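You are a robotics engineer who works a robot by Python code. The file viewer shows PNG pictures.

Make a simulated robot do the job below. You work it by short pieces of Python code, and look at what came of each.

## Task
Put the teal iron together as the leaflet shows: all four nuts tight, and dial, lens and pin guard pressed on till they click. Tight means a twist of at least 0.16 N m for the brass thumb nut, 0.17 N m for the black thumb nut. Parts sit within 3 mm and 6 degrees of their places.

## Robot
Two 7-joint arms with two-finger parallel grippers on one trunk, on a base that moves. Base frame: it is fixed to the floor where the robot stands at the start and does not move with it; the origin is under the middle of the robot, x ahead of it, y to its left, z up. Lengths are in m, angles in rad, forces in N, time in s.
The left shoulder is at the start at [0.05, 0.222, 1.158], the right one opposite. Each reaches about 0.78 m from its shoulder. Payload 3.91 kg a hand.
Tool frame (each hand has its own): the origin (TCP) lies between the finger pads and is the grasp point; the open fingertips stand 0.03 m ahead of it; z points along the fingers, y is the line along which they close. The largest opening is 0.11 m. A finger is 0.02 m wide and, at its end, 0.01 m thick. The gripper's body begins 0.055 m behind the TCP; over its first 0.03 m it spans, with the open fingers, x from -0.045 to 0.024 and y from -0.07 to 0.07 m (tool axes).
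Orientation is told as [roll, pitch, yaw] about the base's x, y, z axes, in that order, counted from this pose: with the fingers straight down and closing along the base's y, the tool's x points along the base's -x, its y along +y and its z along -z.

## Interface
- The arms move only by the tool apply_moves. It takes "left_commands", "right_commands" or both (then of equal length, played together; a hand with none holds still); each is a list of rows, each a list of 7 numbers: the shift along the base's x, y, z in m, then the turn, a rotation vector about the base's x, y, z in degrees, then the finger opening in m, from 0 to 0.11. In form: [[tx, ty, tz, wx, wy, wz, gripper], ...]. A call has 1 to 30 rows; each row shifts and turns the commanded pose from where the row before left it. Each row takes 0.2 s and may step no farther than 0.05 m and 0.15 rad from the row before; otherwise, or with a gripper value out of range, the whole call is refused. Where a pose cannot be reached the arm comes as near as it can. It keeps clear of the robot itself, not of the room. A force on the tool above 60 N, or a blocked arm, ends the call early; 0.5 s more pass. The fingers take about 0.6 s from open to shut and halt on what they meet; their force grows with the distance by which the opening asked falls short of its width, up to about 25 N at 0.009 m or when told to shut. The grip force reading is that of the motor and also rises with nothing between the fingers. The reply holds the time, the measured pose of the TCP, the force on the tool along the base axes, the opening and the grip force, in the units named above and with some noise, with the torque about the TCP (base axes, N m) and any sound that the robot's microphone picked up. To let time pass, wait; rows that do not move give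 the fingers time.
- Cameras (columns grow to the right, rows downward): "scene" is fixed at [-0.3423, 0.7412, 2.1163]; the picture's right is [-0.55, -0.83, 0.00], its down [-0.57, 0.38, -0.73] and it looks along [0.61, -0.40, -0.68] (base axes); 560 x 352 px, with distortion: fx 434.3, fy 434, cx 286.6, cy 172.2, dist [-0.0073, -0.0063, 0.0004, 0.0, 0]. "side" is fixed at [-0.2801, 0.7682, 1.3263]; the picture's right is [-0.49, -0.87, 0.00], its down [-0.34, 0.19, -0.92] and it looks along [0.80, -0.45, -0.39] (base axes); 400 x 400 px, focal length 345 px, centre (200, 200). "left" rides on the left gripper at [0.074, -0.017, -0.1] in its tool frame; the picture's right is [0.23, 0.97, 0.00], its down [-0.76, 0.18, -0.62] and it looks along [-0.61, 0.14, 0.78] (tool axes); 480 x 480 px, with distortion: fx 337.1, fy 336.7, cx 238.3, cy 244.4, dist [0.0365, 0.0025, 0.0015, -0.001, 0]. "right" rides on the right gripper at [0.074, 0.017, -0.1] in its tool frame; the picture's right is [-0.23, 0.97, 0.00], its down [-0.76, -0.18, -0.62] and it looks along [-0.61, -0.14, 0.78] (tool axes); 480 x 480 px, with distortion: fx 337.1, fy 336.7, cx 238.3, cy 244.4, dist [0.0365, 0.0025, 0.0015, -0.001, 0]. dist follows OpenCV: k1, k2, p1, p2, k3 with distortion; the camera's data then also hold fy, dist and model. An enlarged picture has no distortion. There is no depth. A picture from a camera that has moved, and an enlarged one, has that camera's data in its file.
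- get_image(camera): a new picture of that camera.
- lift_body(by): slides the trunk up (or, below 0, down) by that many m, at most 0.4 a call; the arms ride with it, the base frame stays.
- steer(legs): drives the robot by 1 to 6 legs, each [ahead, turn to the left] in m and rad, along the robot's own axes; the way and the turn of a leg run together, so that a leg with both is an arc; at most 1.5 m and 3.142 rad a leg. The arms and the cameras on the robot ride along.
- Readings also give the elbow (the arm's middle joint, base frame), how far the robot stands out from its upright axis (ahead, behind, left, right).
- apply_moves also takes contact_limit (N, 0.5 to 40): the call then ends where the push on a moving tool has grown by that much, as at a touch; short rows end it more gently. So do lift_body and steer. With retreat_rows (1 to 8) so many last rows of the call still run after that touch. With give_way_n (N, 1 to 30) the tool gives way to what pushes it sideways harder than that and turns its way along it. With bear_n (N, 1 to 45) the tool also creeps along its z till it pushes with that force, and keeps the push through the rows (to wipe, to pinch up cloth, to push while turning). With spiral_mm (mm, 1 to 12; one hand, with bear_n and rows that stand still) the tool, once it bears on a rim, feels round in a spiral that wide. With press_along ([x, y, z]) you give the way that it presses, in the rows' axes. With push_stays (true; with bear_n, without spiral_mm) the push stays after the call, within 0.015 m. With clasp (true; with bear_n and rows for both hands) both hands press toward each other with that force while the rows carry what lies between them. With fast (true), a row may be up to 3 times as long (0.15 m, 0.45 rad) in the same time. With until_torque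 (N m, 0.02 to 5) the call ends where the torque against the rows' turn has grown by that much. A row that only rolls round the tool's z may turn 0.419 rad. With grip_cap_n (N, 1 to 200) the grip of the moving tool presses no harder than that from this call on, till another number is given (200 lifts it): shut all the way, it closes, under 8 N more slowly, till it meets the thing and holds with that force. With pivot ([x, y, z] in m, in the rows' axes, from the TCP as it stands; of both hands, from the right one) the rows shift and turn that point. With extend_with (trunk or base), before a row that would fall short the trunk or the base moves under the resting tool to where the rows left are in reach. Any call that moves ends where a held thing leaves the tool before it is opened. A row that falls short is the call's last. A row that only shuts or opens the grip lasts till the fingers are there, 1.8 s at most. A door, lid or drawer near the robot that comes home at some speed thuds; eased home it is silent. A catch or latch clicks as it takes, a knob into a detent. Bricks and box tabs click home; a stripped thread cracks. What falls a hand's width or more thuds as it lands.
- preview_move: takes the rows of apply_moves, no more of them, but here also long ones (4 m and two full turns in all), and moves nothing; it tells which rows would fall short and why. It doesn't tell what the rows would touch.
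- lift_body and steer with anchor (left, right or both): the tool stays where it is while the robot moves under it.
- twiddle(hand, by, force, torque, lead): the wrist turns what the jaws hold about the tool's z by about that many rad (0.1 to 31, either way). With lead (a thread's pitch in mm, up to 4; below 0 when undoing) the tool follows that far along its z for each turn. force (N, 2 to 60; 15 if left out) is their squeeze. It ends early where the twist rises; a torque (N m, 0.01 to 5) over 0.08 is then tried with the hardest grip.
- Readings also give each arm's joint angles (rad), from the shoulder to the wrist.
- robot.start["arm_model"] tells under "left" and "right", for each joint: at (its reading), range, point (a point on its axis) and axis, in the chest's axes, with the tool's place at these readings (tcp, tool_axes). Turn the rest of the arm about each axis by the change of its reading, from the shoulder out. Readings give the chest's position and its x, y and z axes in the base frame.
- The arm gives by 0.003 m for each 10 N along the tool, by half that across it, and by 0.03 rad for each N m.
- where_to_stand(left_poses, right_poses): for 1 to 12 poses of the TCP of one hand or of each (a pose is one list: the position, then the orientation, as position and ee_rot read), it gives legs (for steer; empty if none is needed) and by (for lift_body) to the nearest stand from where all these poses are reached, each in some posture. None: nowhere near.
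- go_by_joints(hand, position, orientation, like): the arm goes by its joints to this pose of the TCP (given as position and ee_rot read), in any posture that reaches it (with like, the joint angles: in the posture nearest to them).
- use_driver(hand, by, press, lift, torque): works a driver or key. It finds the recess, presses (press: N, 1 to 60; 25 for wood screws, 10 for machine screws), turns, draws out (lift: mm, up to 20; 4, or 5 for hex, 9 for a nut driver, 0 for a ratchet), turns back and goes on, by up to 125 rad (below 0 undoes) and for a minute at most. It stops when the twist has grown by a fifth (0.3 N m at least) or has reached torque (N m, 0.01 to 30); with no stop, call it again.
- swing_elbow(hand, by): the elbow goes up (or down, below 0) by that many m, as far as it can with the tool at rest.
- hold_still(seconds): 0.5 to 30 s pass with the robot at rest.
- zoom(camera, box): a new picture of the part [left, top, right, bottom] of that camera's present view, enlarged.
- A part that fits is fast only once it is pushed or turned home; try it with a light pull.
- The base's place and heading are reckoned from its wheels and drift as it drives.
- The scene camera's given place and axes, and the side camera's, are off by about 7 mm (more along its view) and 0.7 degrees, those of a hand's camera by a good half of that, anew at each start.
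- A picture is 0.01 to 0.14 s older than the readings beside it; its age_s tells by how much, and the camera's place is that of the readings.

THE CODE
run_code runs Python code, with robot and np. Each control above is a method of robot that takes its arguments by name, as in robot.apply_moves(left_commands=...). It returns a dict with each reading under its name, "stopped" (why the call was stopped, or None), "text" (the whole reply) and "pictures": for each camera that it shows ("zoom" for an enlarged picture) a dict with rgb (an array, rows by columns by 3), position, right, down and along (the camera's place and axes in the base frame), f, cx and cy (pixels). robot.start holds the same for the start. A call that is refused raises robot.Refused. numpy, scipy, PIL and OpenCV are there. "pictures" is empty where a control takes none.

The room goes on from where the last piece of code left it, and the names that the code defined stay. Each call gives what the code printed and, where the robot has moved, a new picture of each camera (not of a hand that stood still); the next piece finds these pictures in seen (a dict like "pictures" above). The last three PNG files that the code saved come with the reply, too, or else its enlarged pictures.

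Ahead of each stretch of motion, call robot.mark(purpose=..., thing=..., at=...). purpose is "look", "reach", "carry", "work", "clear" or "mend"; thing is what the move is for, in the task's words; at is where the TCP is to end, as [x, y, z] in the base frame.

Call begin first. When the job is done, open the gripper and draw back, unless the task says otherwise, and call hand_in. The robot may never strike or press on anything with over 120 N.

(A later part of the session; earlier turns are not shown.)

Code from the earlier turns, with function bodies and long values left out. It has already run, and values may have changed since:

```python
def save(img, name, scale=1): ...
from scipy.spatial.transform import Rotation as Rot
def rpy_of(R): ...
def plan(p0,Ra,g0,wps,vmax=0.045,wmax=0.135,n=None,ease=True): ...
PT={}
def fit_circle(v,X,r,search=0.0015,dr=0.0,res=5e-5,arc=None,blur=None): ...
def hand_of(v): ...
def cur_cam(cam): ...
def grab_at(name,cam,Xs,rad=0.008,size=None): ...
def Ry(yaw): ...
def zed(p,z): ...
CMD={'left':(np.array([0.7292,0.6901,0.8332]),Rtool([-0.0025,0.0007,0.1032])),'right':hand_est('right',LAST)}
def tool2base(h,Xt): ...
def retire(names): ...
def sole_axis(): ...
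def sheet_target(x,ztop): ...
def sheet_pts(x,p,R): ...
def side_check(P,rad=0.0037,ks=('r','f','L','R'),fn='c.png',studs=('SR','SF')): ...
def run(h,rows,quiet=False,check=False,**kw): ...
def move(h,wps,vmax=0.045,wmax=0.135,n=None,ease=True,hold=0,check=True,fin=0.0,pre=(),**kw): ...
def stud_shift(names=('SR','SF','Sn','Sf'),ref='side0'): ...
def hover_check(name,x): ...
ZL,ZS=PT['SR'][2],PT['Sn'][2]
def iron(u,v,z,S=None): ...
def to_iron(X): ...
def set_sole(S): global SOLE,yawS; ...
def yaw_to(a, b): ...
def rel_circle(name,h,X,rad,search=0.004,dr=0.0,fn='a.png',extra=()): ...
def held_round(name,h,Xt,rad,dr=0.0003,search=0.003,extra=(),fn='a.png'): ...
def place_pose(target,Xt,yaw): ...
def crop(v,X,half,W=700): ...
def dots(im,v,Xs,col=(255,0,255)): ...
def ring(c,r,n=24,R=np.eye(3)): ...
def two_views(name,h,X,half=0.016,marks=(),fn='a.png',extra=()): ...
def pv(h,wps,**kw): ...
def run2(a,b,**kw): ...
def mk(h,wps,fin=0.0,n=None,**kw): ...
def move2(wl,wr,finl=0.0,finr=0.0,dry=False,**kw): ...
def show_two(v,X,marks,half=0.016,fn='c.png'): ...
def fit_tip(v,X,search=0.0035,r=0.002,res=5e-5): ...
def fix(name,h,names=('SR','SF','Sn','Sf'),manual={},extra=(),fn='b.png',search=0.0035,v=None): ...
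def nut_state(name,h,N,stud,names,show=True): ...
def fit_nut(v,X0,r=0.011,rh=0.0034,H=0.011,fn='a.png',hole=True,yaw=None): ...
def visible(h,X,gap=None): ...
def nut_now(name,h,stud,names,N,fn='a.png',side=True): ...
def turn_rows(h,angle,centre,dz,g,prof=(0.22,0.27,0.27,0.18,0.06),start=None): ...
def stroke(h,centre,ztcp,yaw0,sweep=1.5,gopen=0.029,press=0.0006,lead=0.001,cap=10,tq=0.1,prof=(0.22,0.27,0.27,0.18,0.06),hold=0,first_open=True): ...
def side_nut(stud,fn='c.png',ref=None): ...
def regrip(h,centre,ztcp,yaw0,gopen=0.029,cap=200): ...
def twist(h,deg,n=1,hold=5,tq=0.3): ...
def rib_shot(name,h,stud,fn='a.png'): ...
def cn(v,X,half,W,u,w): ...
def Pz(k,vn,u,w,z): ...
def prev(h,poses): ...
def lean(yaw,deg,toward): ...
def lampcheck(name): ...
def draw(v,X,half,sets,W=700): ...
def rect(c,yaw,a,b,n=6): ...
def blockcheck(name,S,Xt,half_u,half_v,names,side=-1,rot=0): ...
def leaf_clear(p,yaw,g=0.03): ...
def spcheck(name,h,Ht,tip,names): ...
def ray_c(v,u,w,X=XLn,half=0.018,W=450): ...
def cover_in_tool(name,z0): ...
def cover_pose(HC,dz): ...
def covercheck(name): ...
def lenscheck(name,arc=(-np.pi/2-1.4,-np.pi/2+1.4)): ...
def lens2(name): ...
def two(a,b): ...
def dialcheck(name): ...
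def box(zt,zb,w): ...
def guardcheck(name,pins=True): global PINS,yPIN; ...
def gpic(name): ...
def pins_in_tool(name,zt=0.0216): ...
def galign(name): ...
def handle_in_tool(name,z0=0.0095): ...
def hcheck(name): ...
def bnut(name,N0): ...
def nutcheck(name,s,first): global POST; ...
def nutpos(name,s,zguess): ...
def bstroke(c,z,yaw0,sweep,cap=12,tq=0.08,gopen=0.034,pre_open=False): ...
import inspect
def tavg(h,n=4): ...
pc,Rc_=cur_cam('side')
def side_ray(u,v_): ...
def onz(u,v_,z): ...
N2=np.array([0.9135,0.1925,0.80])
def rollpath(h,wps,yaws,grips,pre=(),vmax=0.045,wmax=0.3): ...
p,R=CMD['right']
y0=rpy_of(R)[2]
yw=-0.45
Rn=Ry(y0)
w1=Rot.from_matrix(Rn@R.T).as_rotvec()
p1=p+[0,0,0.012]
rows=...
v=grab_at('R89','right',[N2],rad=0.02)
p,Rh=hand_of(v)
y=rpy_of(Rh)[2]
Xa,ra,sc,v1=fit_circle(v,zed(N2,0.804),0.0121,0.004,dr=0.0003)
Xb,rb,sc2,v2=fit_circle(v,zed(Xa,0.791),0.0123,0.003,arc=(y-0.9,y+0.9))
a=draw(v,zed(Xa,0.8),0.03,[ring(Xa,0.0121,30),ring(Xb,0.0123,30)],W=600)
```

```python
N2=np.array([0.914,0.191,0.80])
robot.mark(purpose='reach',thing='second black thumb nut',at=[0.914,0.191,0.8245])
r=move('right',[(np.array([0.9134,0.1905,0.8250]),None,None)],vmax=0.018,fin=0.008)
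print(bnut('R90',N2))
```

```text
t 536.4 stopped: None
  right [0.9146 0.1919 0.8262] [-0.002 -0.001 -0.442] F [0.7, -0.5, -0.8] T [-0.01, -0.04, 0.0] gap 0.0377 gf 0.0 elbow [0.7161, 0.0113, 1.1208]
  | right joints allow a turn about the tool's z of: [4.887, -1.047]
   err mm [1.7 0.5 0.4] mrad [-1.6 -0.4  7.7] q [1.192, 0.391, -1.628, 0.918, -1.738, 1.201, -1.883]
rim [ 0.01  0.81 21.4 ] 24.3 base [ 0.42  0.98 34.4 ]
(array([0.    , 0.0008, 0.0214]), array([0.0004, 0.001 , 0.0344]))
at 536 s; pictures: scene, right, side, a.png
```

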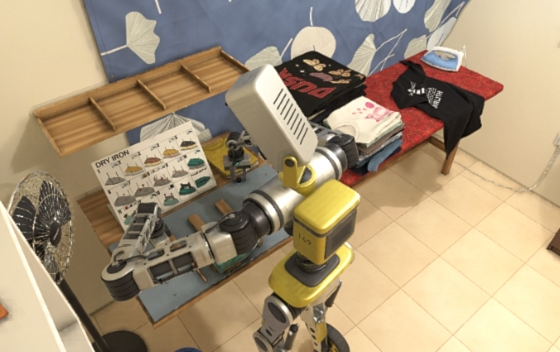

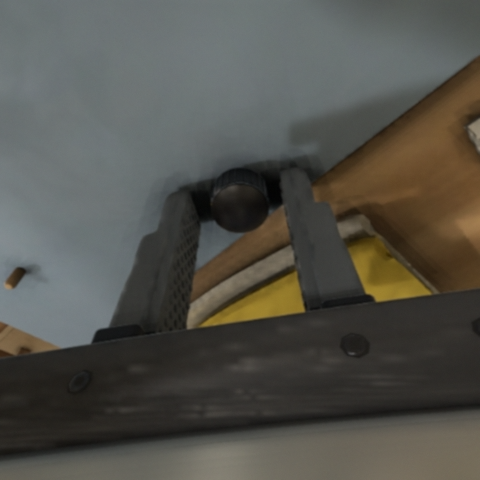

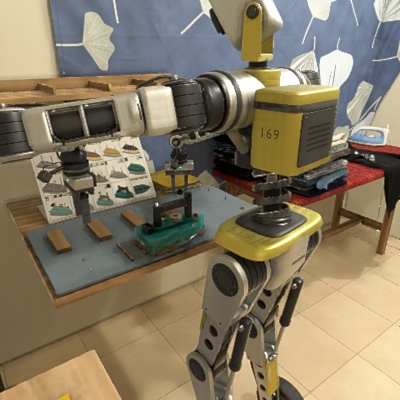

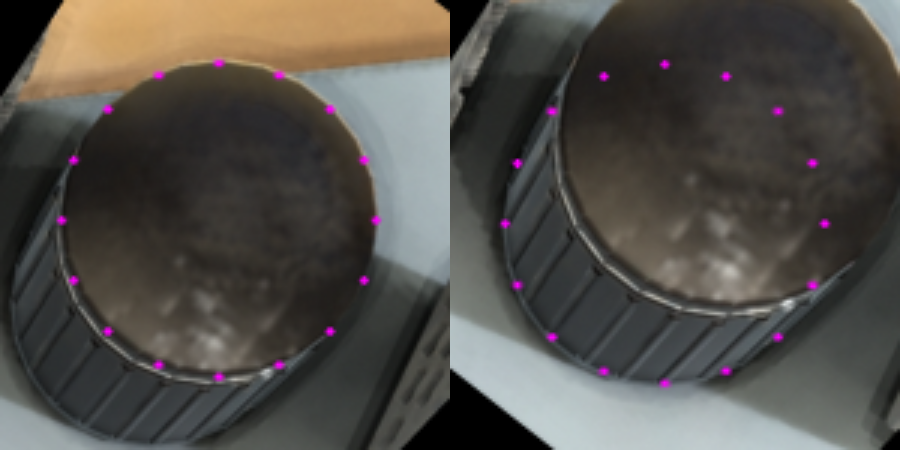

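```python
Rh=CMD['right'][1]; d=Rh@np.array([0,0.0006,0.0012])
r=run('right',[[*map(float,d),0,0,0,0.03],[0,0,0,0,0,0,0.0]],grip_cap_n=14)
Ta,Tb=bnut('R91',N2)
```

```text
t 538.1 stopped: None
  right [0.9143 0.1903 0.824 ] [-0.002 -0.001 -0.442] F [-0.5, -1.1, 2.3] T [-0.01, 0.01, -0.02] gap 0.0231 gf 11.7 elbow [0.716, 0.0121, 1.1215]
  | right joints allow a turn about the tool's z of: [4.887, -1.047]
   err mm [ 1.5 -0.7 -0.4] mrad [-1.5 -0.9  8. ] q [1.189, 0.386, -1.628, 0.908, -1.738, 1.197, -1.888]
rim [ 0.33 -0.48 19.75] 24.75 base [ 0.53 -0.24 32.75]
at 538 s; pictures: scene, right, side, a.png
```

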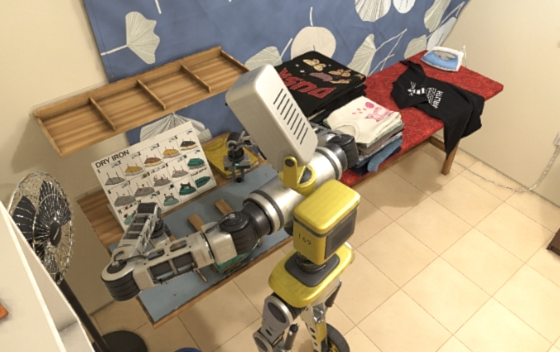

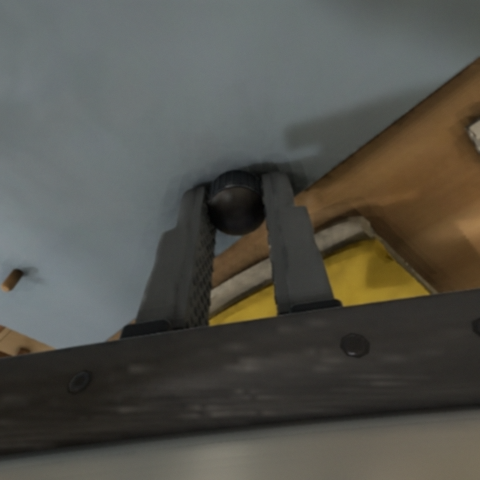

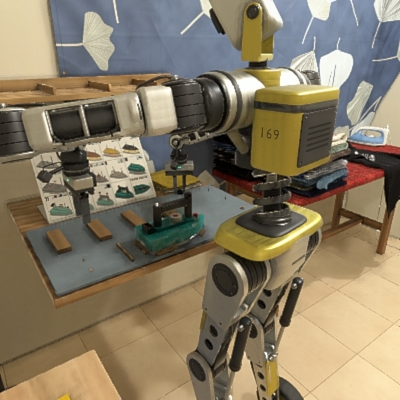

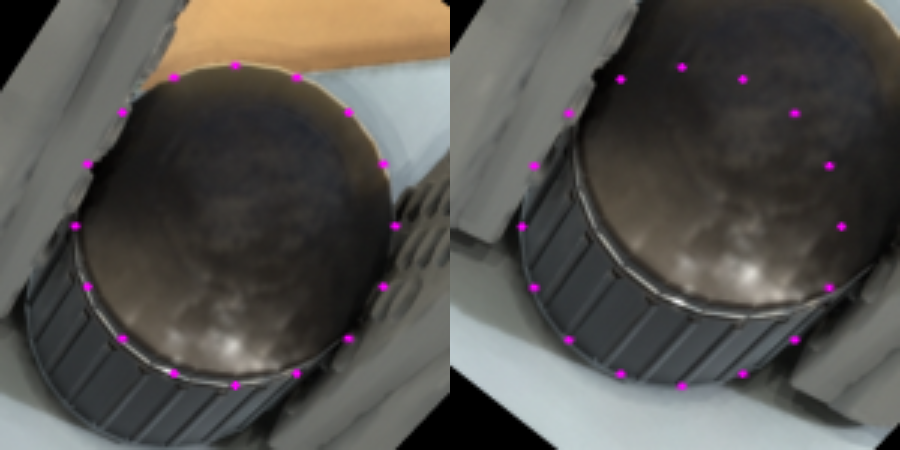

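```python
NBt=np.array([0.00045,-0.0003,0.03275])
for yw in (-0.45,0.3,1.0):
    P,Rr=place_pose(zed(PT['SR'],ZL+0.028),NBt,yw)
    p=CMD['right'][0]
    rows=mk('right',[(zed(p,0.85),None,None),([0.86,0.225,0.93],None,None),([0.70,0.35,1.0],Ry(-0.45+(yw+0.45)*0.7),None),(P+[0,0,0.008],Rr,None),(P,Rr,None)])
    t=robot.preview_move(right_commands=rows)['text']; print(yw,len(rows),t)
    big=[[*map(float,zed(p,1.0)-p),0,0,0,0],[*map(float,zed(P,1.0)-zed(p,1.0)),0,0,float(np.degrees(yw+0.45)),0],[0,0,-0.053,0,0,0,0]]+[[0,0,0,0,0,-np.degrees(0.4),0.03]]*13
    print(robot.preview_move(right_commands=[[float(x) for x in w] for w in big])['text'])
```

```text
-0.45 12 every row is in reach
right hand would fall short: row 14, 15, 16 (row 14: joint 6, 7 at its end (1 is at the shoulder); short by 0.002 m and 0.419 rad; another posture of the arm reaches the last pose; with extend_with the robot looks for a place from which the rows are in reach)
0.3 13 every row is in reach
right hand would fall short: row 15, 16 (row 15: joint 6, 7 at its end (1 is at the shoulder); short by 0.002 m and 0.07 rad; another posture of the arm reaches the last pose; with extend_with the robot looks for a place from which the rows are in reach)
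1.0 16 every row is in reach
every row is in reach
at 538 s; pictures: scene, side
```

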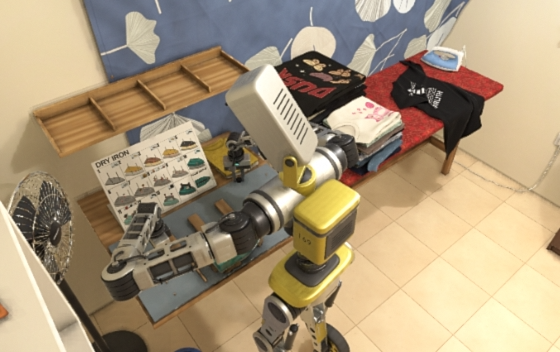

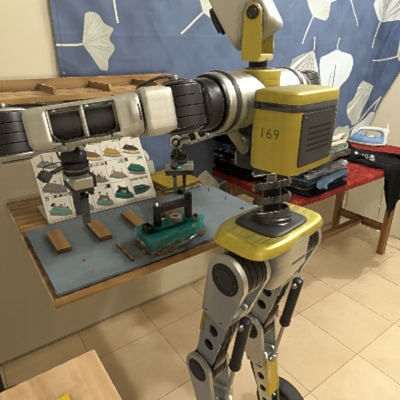

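```python
print([ (j['range']) for j in robot.start['arm_model']['right']['joints']] if 'joints' in robot.start['arm_model']['right'] else robot.start['arm_model']['right'])
yw=-0.45
P,Rr=place_pose(zed(PT['SR'],ZL+0.028),NBt,yw)
P=P-np.array([0.0003,0.0003,0])
p=CMD['right'][0]
robot.mark(purpose='carry',thing='second black thumb nut',at=[0.590,0.425,0.950])
r=move('right',[(zed(p,0.85),None,None),([0.86,0.225,0.93],None,None),([0.70,0.35,1.0],None,None),(P+[0.012,-0.008,0.012],Rr,None),(P,Rr,None)],vmax=0.04)
e=nutcheck('R92','SR',True)
```

```text
{'at': [1.63398, 0.26197, -1.3357, 1.43763, -1.54252, 1.82788, -1.95529], 'range': [[-1.15192, 2.96706], [-0.40143, 2.56563], [-2.56563, 2.56563], [0.03491, 2.51327], [-2.86234, 2.86234], [-2.00713, 2.00713], [-3.00197, 3.00197]], 'point': [[0.05, -0.1578, 0.0], [0.05, -0.2222, 0.0], [0.1361, -0.2454, 0.0054], [0.3416, -0.2805, 0.0231], [0.3935, -0.2055, 0.0471], [0.4645, -0.0299, 0.0969], [0.4645, -0.0299, 0.0419]], 'axis': [[0.0, -1.0, 0.0], [0.0631, 0.0, -0.998], [0.964, -0.259, 0.0609], [-0.1216, -0.225, 0.9667], [0.3625, 0.8966, 0.2543], [-0.9271, 0.3749, -0.0001], [0.0001, 0.0, -1.0]], 'slides': [False, False, False, False, False, False, False], 'tcp': [0.4645, -0.0299, -0.0931], 'tool_axes': [[-1.0, -0.0002, -0.0001], [-0.0002, 1.0, 0.0], [0.0001, 0.0, -1.0]]}
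t 541.4 stopped: None
  right [0.5896 0.4255 0.9827] [-0.001  0.004 -0.443] F [0.6, 1.4, -1.3] T [0.0, 0.0, -0.01] gap 0.0231 gf 11.9 elbow [0.7066, 0.1604, 1.1752]
  | right joints allow a turn about the tool's z of: [3.84, -2.269]
   err mm [ 0.5  0.7 -1.7] mrad [1.8 2.7 6.4] q [1.398, -0.115, -1.614, 1.682, -1.744, 1.564, -0.649]
R92 pnp res mm {'SR': 0.01} d [ 0.4  0.2  0.1 -0.3  1.2 -0.4]
post [ -0.96  -0.44 -10.13]
nut underside minus tip mm [-1.01  1.94 26.68] hand minus command [-0.6  2.2 -1.3]
at 541 s; pictures: scene, right, side, b.png, a.png
```

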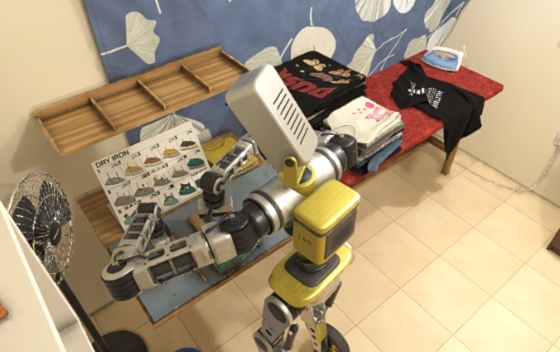

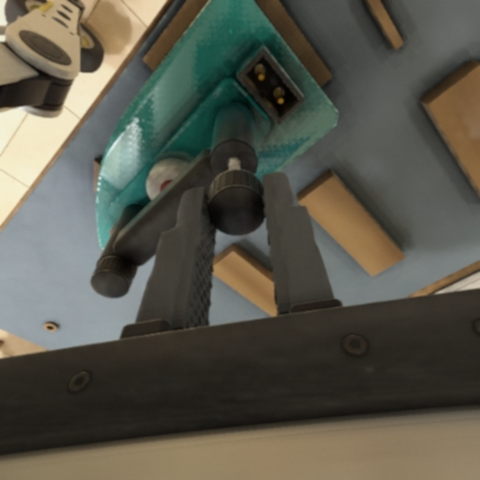

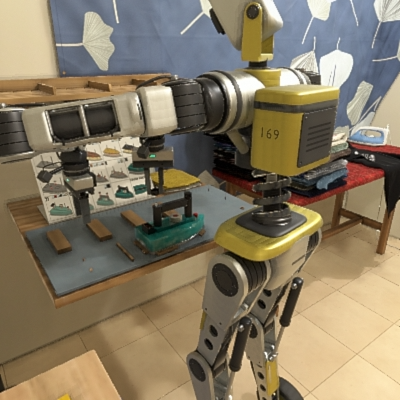

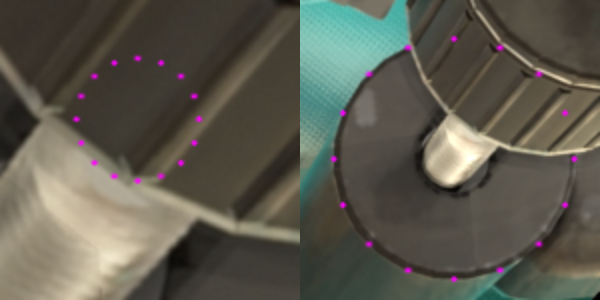

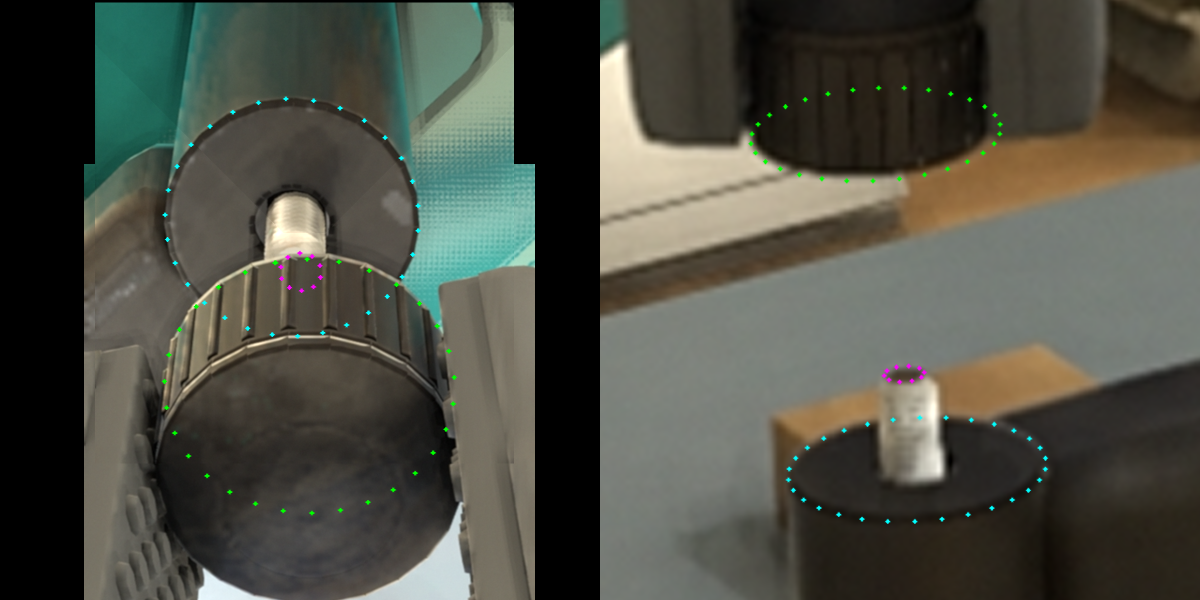

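```python
PT['SR']=zed(POST+np.array([0.00055,0.0004,0]),ZL); print(PT['SR'],POST)
p=CMD['right'][0]
tgt=p+np.array([0.0004,-0.0022,-0.0245])
r=move('right',[(tgt,None,None)],vmax=0.012,fin=0.006)
e=nutcheck('R93','SR',False)
```

```text
[0.5896 0.425  0.9231] [0.5891 0.4246 0.913 ]
t 543.1 stopped: None
  right [0.5903 0.4229 0.9579] [-0.001  0.004 -0.442] F [0.7, -0.2, -0.3] T [0.01, 0.01, 0.0] gap 0.0231 gf 12.1 elbow [0.6999, 0.1611, 1.1655]
  | right joints allow a turn about the tool's z of: [3.84, -2.269]
   err mm [ 0.7  0.1 -1.9] mrad [2.2 2.8 7.6] q [1.36, -0.105, -1.662, 1.676, -1.787, 1.522, -0.656]
R93 pnp res mm {'post': 0.02} d [ 0.3  0.2  0.1 -0.3  1.2 -0.4]
nut underside minus tip mm [ 0.16 -1.25  1.61] hand minus command [-0.3  1.1 -1.9]
at 543 s; pictures: scene, right, side, a.png
```

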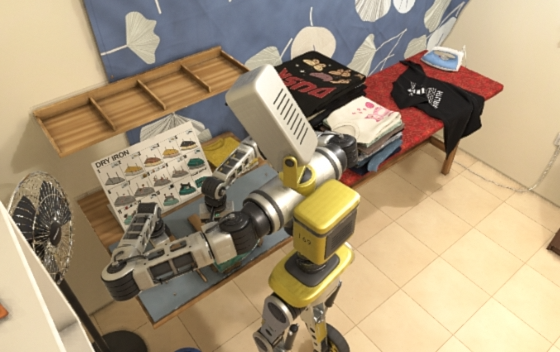

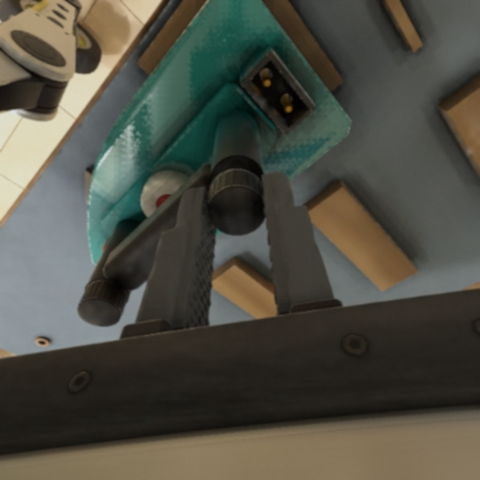

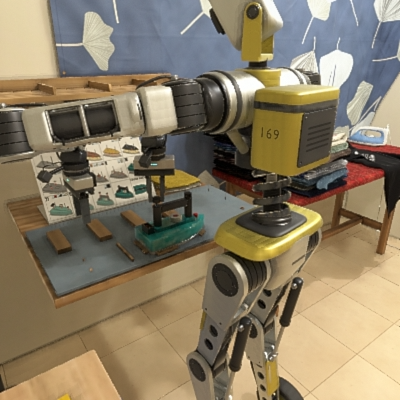

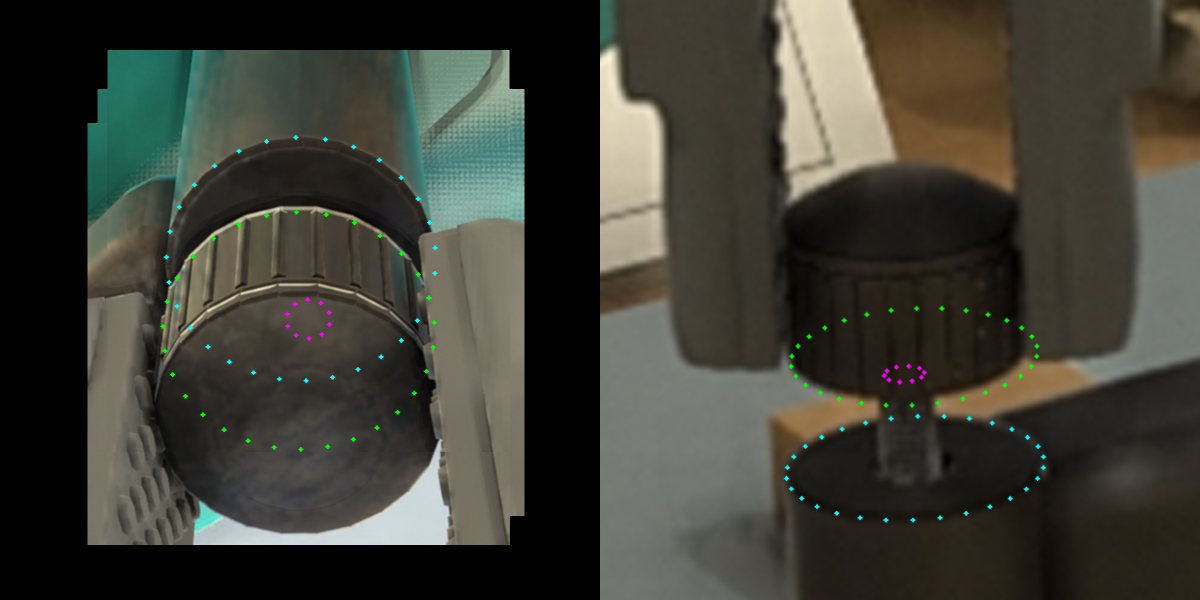

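```python
r=run('right',[[0.0002,0.0008,-0.0005,0,0,0,0]]+[[0,0,-0.0013,0,0,0,0]]*7,contact_limit=3)
e=nutcheck('R94','SR',False)
```

```text
t 545.3 stopped: stopped in row 8 (right hand): the force on the tool changed by as much as was asked; the commanded pose now lies on the row's line, as far along as the tool got
  right [0.591  0.4235 0.9489] [-0.001  0.004 -0.442] F [0.1, 0.1, 0.3] T [0.02, -0.03, 0.0] gap 0.0231 gf 12.1 elbow [0.7037, 0.1589, 1.1612]
  | right joints allow a turn about the tool's z of: [3.84, -2.269]
  | stopped in row 8 (right hand): the force on the tool changed by as much as was asked; the commanded pose now lies on the row's line, as far along as the tool got
   err mm [ 0.9 -0.1  0. ] mrad [2.7 4.  7.1] q [1.347, -0.106, -1.677, 1.665, -1.799, 1.506, -0.661]
R94 pnp res mm {'post': 0.02} d [ 0.4  0.4  0.  -2.   1.8 -1. ]
nut underside minus tip mm [-1.42  0.15 -7.9 ] hand minus command [-2.   1.7 -0.8]
at 545 s; pictures: scene, right, side, a.png
```

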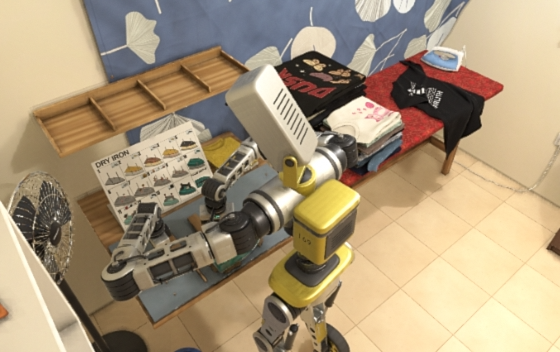

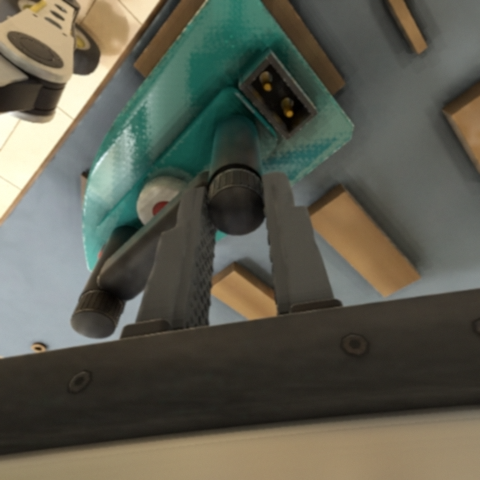

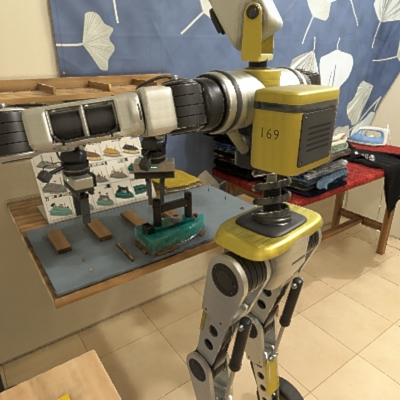

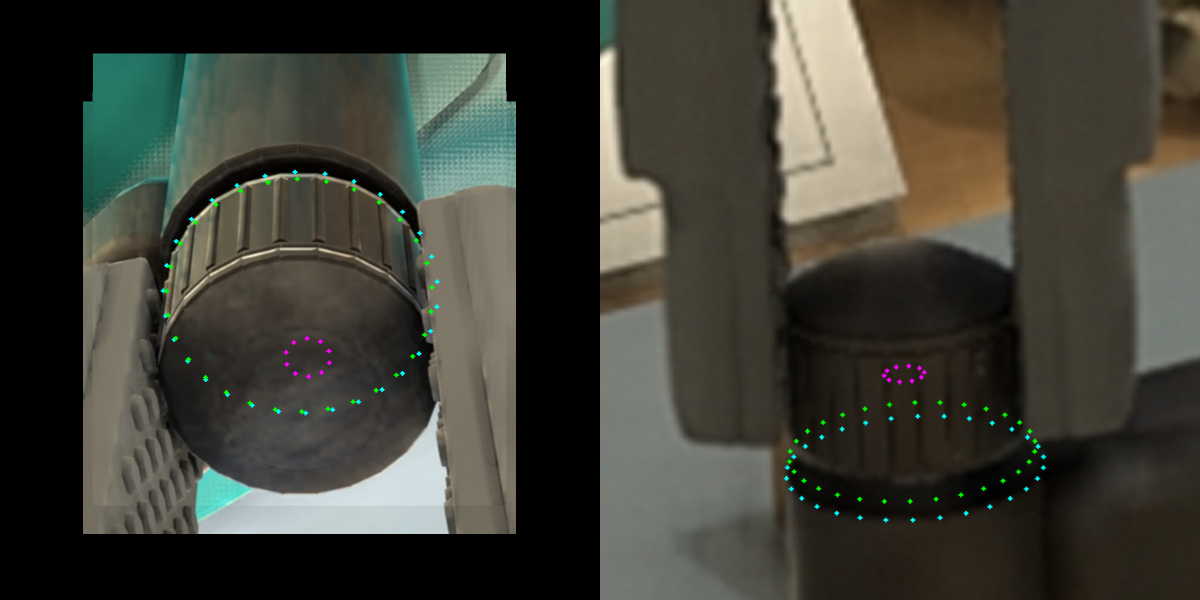

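```python
print(CMD['right'][0],rpy_of(CMD['right'][1]))
robot.mark(purpose='work',thing='second black thumb nut',at=[0.590,0.424,0.948])
sweep=3.45; n=int(np.ceil(sweep/0.33))+1; w=np.ones(n); w[0]=0.6; w[-1]=0.5; w/=w.sum()
r=run('right',[[-0.0003*a,0.0004*a,-0.0007*a,0,0,-float(np.degrees(sweep*a)),0.0] for a in w],check=True,until_torque=0.09)
Xa,v=nutpos('R95','SR',0.9163)
```

```text
[0.5909 0.4234 0.9488] [ 0.    0.   -0.45]
t 548.1 stopped: None
  right [0.5878 0.426  0.9487] [ 0.001 -0.007  2.39 ] F [-5.7, 4.5, -1.1] T [0.09, 0.1, 0.02] gap 0.0231 gf 12.3 elbow [0.6743, 0.1519, 1.0895]
  | right joints allow a turn about the tool's z of: [0.349, -5.76]
   err mm [-2.6  2.1 -0. ] mrad [3.5 5.8 6.8] q [1.063, -0.117, -1.443, 1.66, -2.063, 1.777, 2.69]
rim (if its base is at 0.9163) in tool [ 0.32 -0.27 19.33] minus stud [-1.99  0.76] hand [0.5873 0.4257 0.9486]
at 548 s; pictures: scene, right, side, a.png
```

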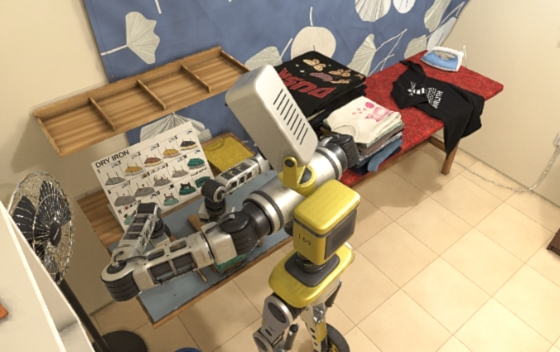

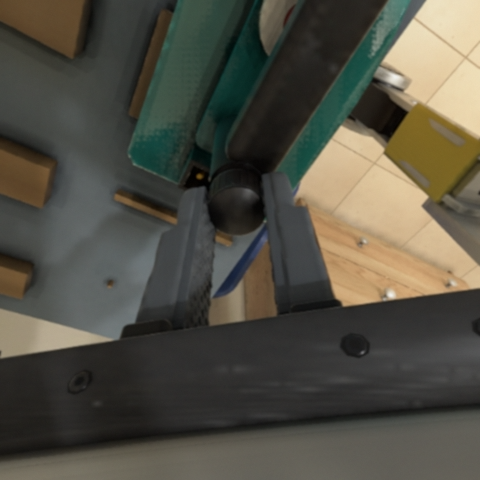

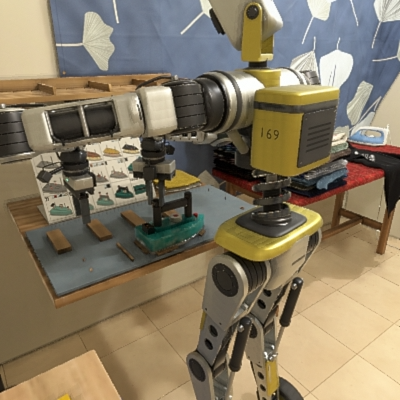

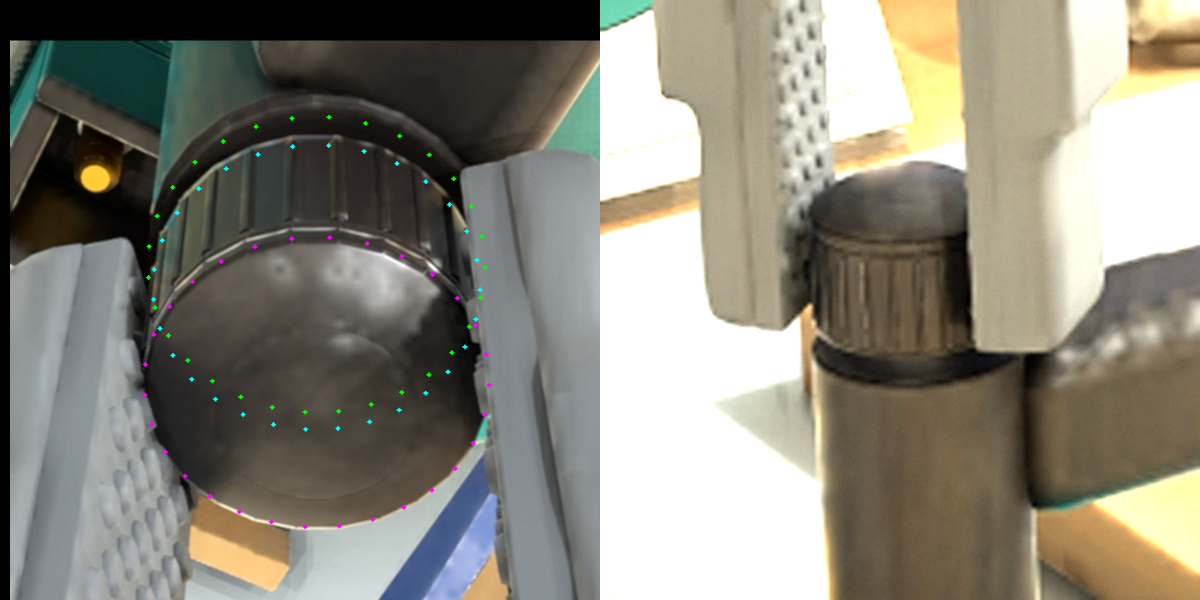

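```python
CR=np.array([0.5893,0.4248,0])
r=bstroke(CR,0.9490,0.4,3.9,cap=12,tq=0.09,pre_open=True)
Xa,v=nutpos('R96','SR',0.9157)
```

```text
t 553.4 stopped: None
  right [0.5889 0.4253 0.9514] [-0.001  0.002  0.41 ] F [1.0, -4.0, 0.1] T [-0.06, -0.06, 0.04] gap 0.0237 gf 12.2 elbow [0.7059, 0.1637, 1.1842]
  | right joints allow a turn about the tool's z of: [4.712, -1.396]
   err mm [0.1 0.5 2.2] mrad [-1.6  0.8  8.9] q [1.431, -0.127, -1.747, 1.656, -1.723, 1.428, -1.496]
t 556.4 stopped: None
  right [0.5889 0.4244 0.9501] [ 0.004 -0.004  2.784] F [-1.7, -1.7, 2.6] T [-0.03, 0.01, 0.01] gap 0.0234 gf 11.8 elbow [0.6853, 0.1574, 1.1042]
  | right joints allow a turn about the tool's z of: [0.873, -5.411]
   err mm [-0.5 -0.2  2. ] mrad [-2.9  4.3  1.1] q [1.143, -0.112, -1.499, 1.66, -1.983, 1.721, 2.33]
rim (if its base is at 0.9157) in tool [-1.85 -0.38 21.77] minus stud [-2.99  0.35] hand [0.5883 0.4244 0.9505]
at 556 s; pictures: scene, right, side, a.png
```

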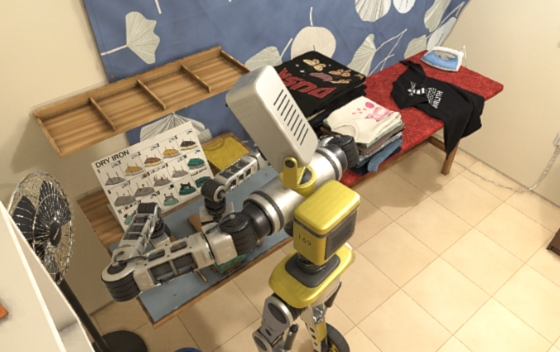

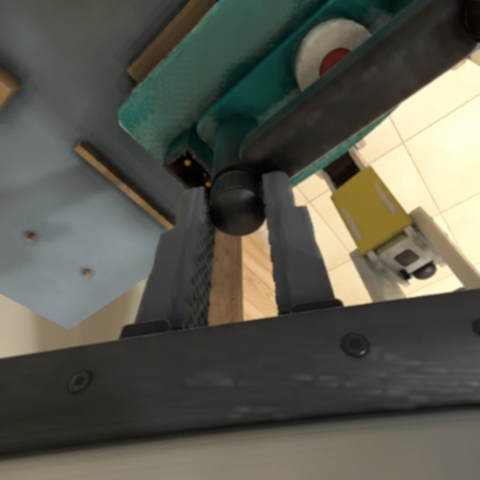

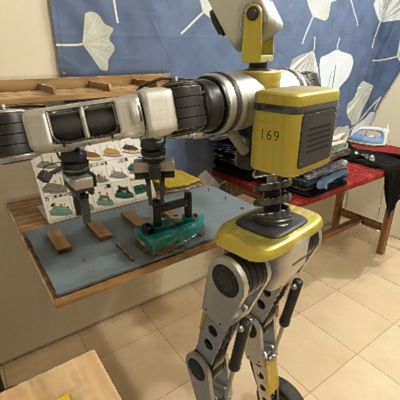

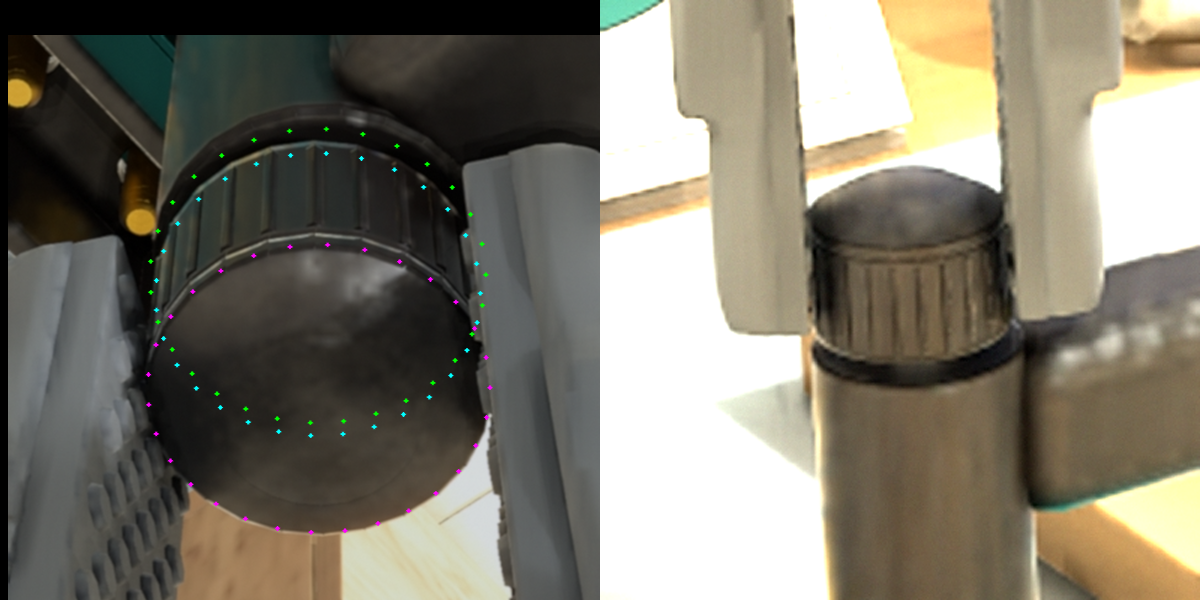

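```python
for z in (0.9475,0.9470,0.9467):
    r=bstroke(CR+[0,-0.0003,0],z,0.4,3.9,cap=12,tq=0.1,pre_open=True)
    if r['stopped'] or 'heard' in r['text'] or np.linalg.norm(r['right_force'])>9: break
Xa,v=nutpos('R97','SR',0.914)
```

```text
t 561.3 stopped: None
  right [0.5901 0.4252 0.9483] [-0.003  0.001  0.405] F [1.9, -1.9, 0.8] T [-0.01, -0.02, 0.04] gap 0.0234 gf 11.8 elbow [0.7044, 0.167, 1.1873]
  | right joints allow a turn about the tool's z of: [4.712, -1.396]
   err mm [0.6 1.  0.5] mrad [-3.4  0.2  4.8] q [1.449, -0.131, -1.758, 1.655, -1.705, 1.415, -1.491]
t 564.4 stopped: None
  right [0.5887 0.4255 0.9478] [-0.001 -0.005  2.788] F [-3.3, -0.6, 0.0] T [0.07, 0.08, -0.01] gap 0.0234 gf 12.6 elbow [0.6835, 0.1568, 1.1049]
  | right joints allow a turn about the tool's z of: [0.873, -5.411]
   err mm [-0.9  1.2  1.5] mrad [1.3 4.3 4.3] q [1.141, -0.11, -1.51, 1.66, -1.986, 1.707, 2.33]
t 568.8 stopped: None
  right [0.5899 0.4256 0.947 ] [0.    0.    0.408] F [-1.1, -1.7, -0.2] T [0.02, 0.03, -0.04] gap 0.0234 gf 12.7 elbow [0.7038, 0.1648, 1.1855]
  | right joints allow a turn about the tool's z of: [4.712, -1.396]
   err mm [ 0.3 -0.  -0.5] mrad [-1.   0.2  7.7] q [1.443, -0.129, -1.756, 1.658, -1.712, 1.417, -1.492]
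t 571.8 stopped: None
  right [0.589  0.4249 0.9471] [0.003 0.003 2.788] F [-2.9, 0.3, 0.6] T [0.06, 0.14, 0.02] gap 0.0234 gf 12.4 elbow [0.6862, 0.1542, 1.1066]
  | right joints allow a turn about the tool's z of: [0.873, -5.411]
   err mm [-0.6  0.3  0.9] mrad [-2.2 -0.5  4.3] q [1.152, -0.112, -1.52, 1.658, -1.979, 1.698, 2.335]
t 576.0 stopped: None
  right [0.5896 0.4247 0.9475] [0.004 0.    0.411] F [0.3, -0.6, 1.3] T [0.07, 0.0, 0.01] gap 0.0233 gf 12.5 elbow [0.7074, 0.1646, 1.1867]
  | right joints allow a turn about the tool's z of: [4.712, -1.396]
   err mm [0.4 0.2 0.9] mrad [ 3.   1.1 10.9] q [1.449, -0.126, -1.756, 1.663, -1.709, 1.412, -1.494]
t 579.0 stopped: None
  right [0.5894 0.4268 0.9462] [0.003 0.    2.787] F [-1.8, 1.4, 2.2] T [-0.01, 0.03, 0.05] gap 0.0233 gf 12.4 elbow [0.6857, 0.1547, 1.1072]
  | right joints allow a turn about the tool's z of: [0.873, -5.411]
   err mm [-0.4  1.   0.6] mrad [-2.5  1.6  3.5] q [1.152, -0.112, -1.52, 1.656, -1.977, 1.698, 2.334]
rim (if its base is at 0.9140) in tool [-0.82 -0.29 19.71] minus stud [-2.15  0.74] hand [0.5882 0.4252 0.9467]
at 579 s; pictures: scene, right, side, a.png
```

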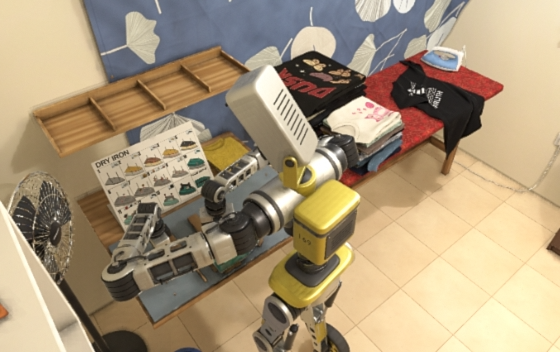

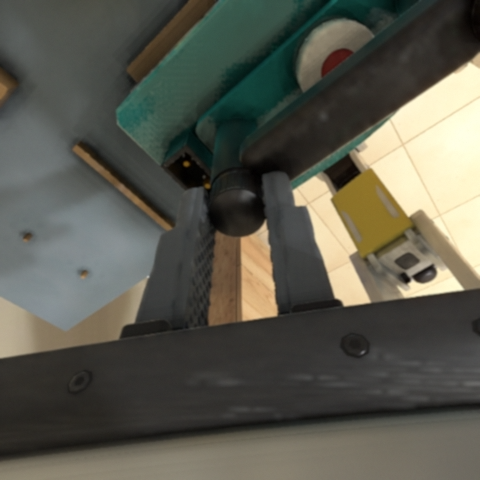

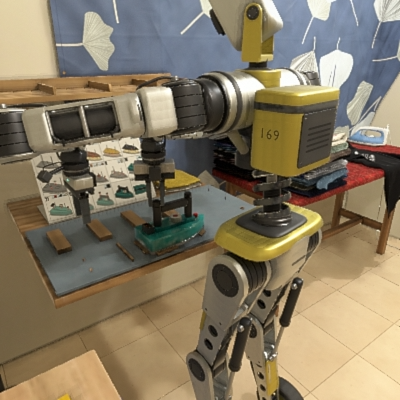

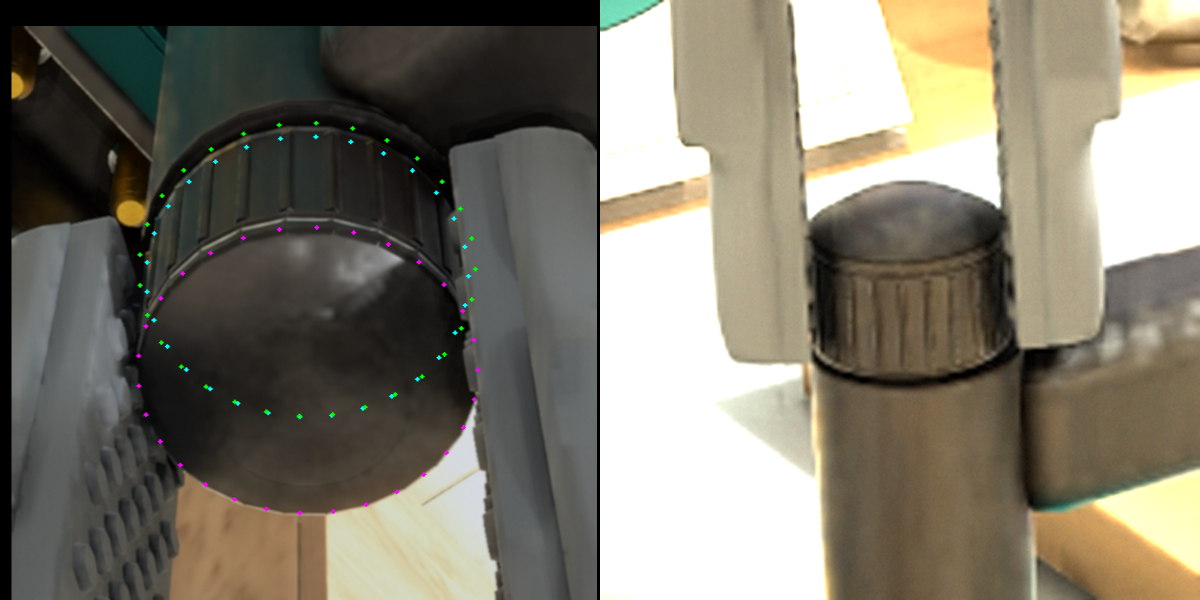

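```python
r=bstroke(CR+[-0.0002,0,0],0.9469,0.4,3.9,cap=12,tq=0.1,pre_open=True)
Xa,v=nutpos('R98','SR',0.9133)
```

```text
t 583.3 stopped: None
  right [0.5891 0.425  0.9483] [ 0.005 -0.001  0.41 ] F [-0.5, 0.1, 0.3] T [-0.02, 0.04, 0.05] gap 0.0233 gf 12.2 elbow [0.7082, 0.1635, 1.1856]
  | right joints allow a turn about the tool's z of: [4.712, -1.396]
   err mm [0.2 0.1 1. ] mrad [4.7 1.9 9.7] q [1.445, -0.126, -1.756, 1.663, -1.712, 1.41, -1.492]
t 586.3 stopped: None
  right [0.5893 0.4262 0.9476] [0.005 0.001 2.789] F [-1.8, -2.5, 4.5] T [-0.01, -0.01, 0.03] gap 0.0231 gf 12.5 elbow [0.6893, 0.1572, 1.115]
  | right joints allow a turn about the tool's z of: [0.873, -5.411]
   err mm [-0.4  1.3  1.5] mrad [-4.9  1.9  6.7] q [1.182, -0.113, -1.538, 1.655, -1.946, 1.679, 2.34]
rim (if its base is at 0.9133) in tool [-0.87 -0.24 21.37] minus stud [-2.54  1.05] hand [0.5879 0.4256 0.9477]
at 586 s; pictures: scene, side, a.png
```

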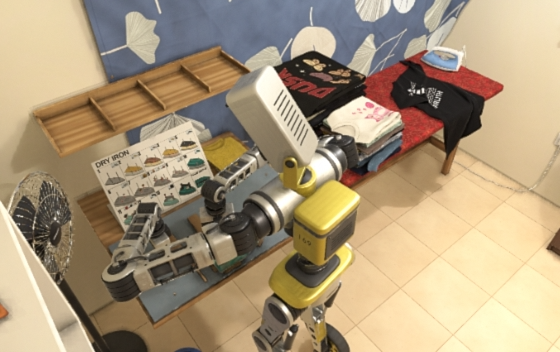

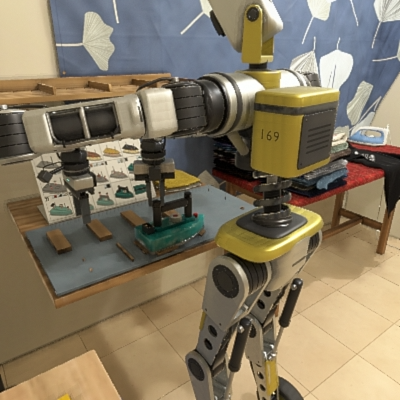

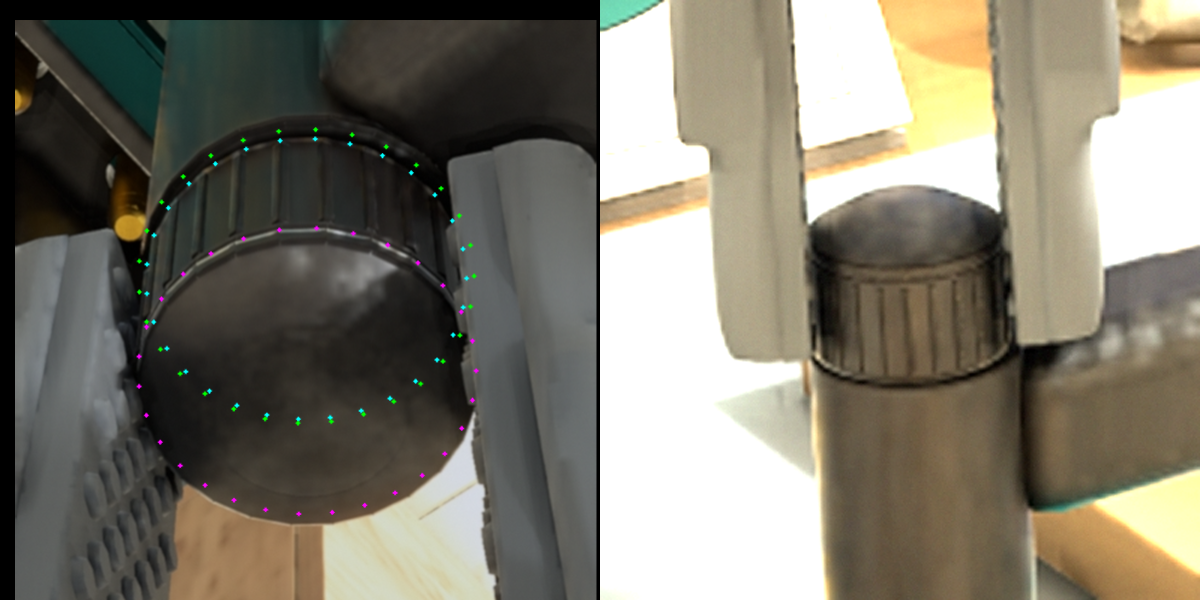

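```python
src=inspect.getsource(bstroke).replace('def bstroke','def fstroke').replace('sweep/0.33))+1','sweep/0.135))+1').replace('(sweep/2/np.pi*0.001+0.0002)','0.0002')
exec(src)
r=fstroke(CR+[-0.0002,0,0],0.9468,0.4,3.8,cap=200,tq=0.27,pre_open=True)
print([l for l in r['text'].split('\n') if 'heard' in l])
```

```text
t 590.0 stopped: None
  right [0.5901 0.4252 0.947 ] [0.003 0.002 0.41 ] F [-1.1, 0.5, -0.9] T [0.0, 0.03, -0.03] gap 0.0228 gf 24.2 elbow [0.7068, 0.1648, 1.1899]
  | right joints allow a turn about the tool's z of: [4.712, -1.396]
   err mm [0.4 0.8 0.3] mrad [ 1.1  3.  10.1] q [1.461, -0.131, -1.77, 1.66, -1.695, 1.396, -1.492]
t 596.6 stopped: stopped in row 23 (right hand): the torque grew by the amount asked; the commanded pose is now the measured one
  right [0.5901 0.4257 0.9467] [ 0.004  0.004 -2.393] F [-0.8, -1.5, 0.2] T [0.0, -0.03, -0.25] gap 0.0226 gf 24.7 elbow [0.6977, 0.1597, 1.1465]
  | right joints allow a turn about the tool's z of: [1.92, -4.189]
  | stopped in row 23 (right hand): the torque grew by the amount asked; the commanded pose is now the measured one
   err mm [0. 0. 0.] mrad [0. 0. 0.] q [1.299, -0.113, -1.639, 1.658, -1.848, 1.562, 1.279]
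[]
at 597 s; pictures: scene, right, side
```

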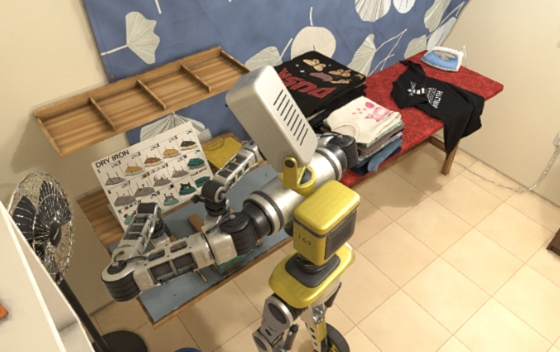

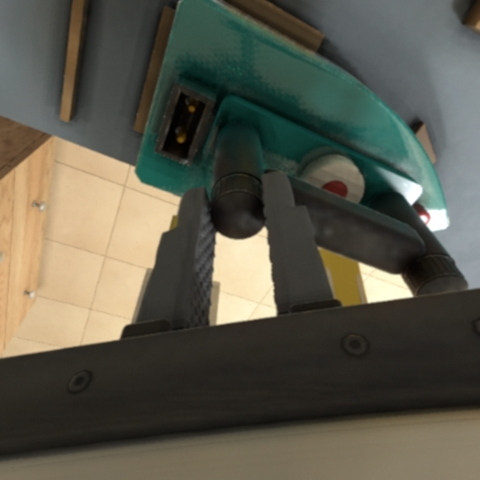

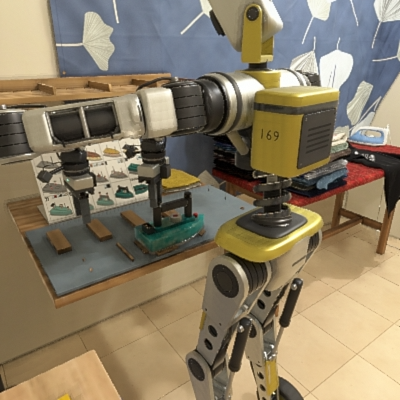

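```python
r=twist('right',7,n=2,hold=0,tq=0.8)
```

```text
t 597.3 yaw -2.488 F [1.6, 1.3, 0.2] T [0.01, -0.04, 0.33] gap 0.0227 gf 24.7 []
at 597 s; pictures: scene, right, side
```

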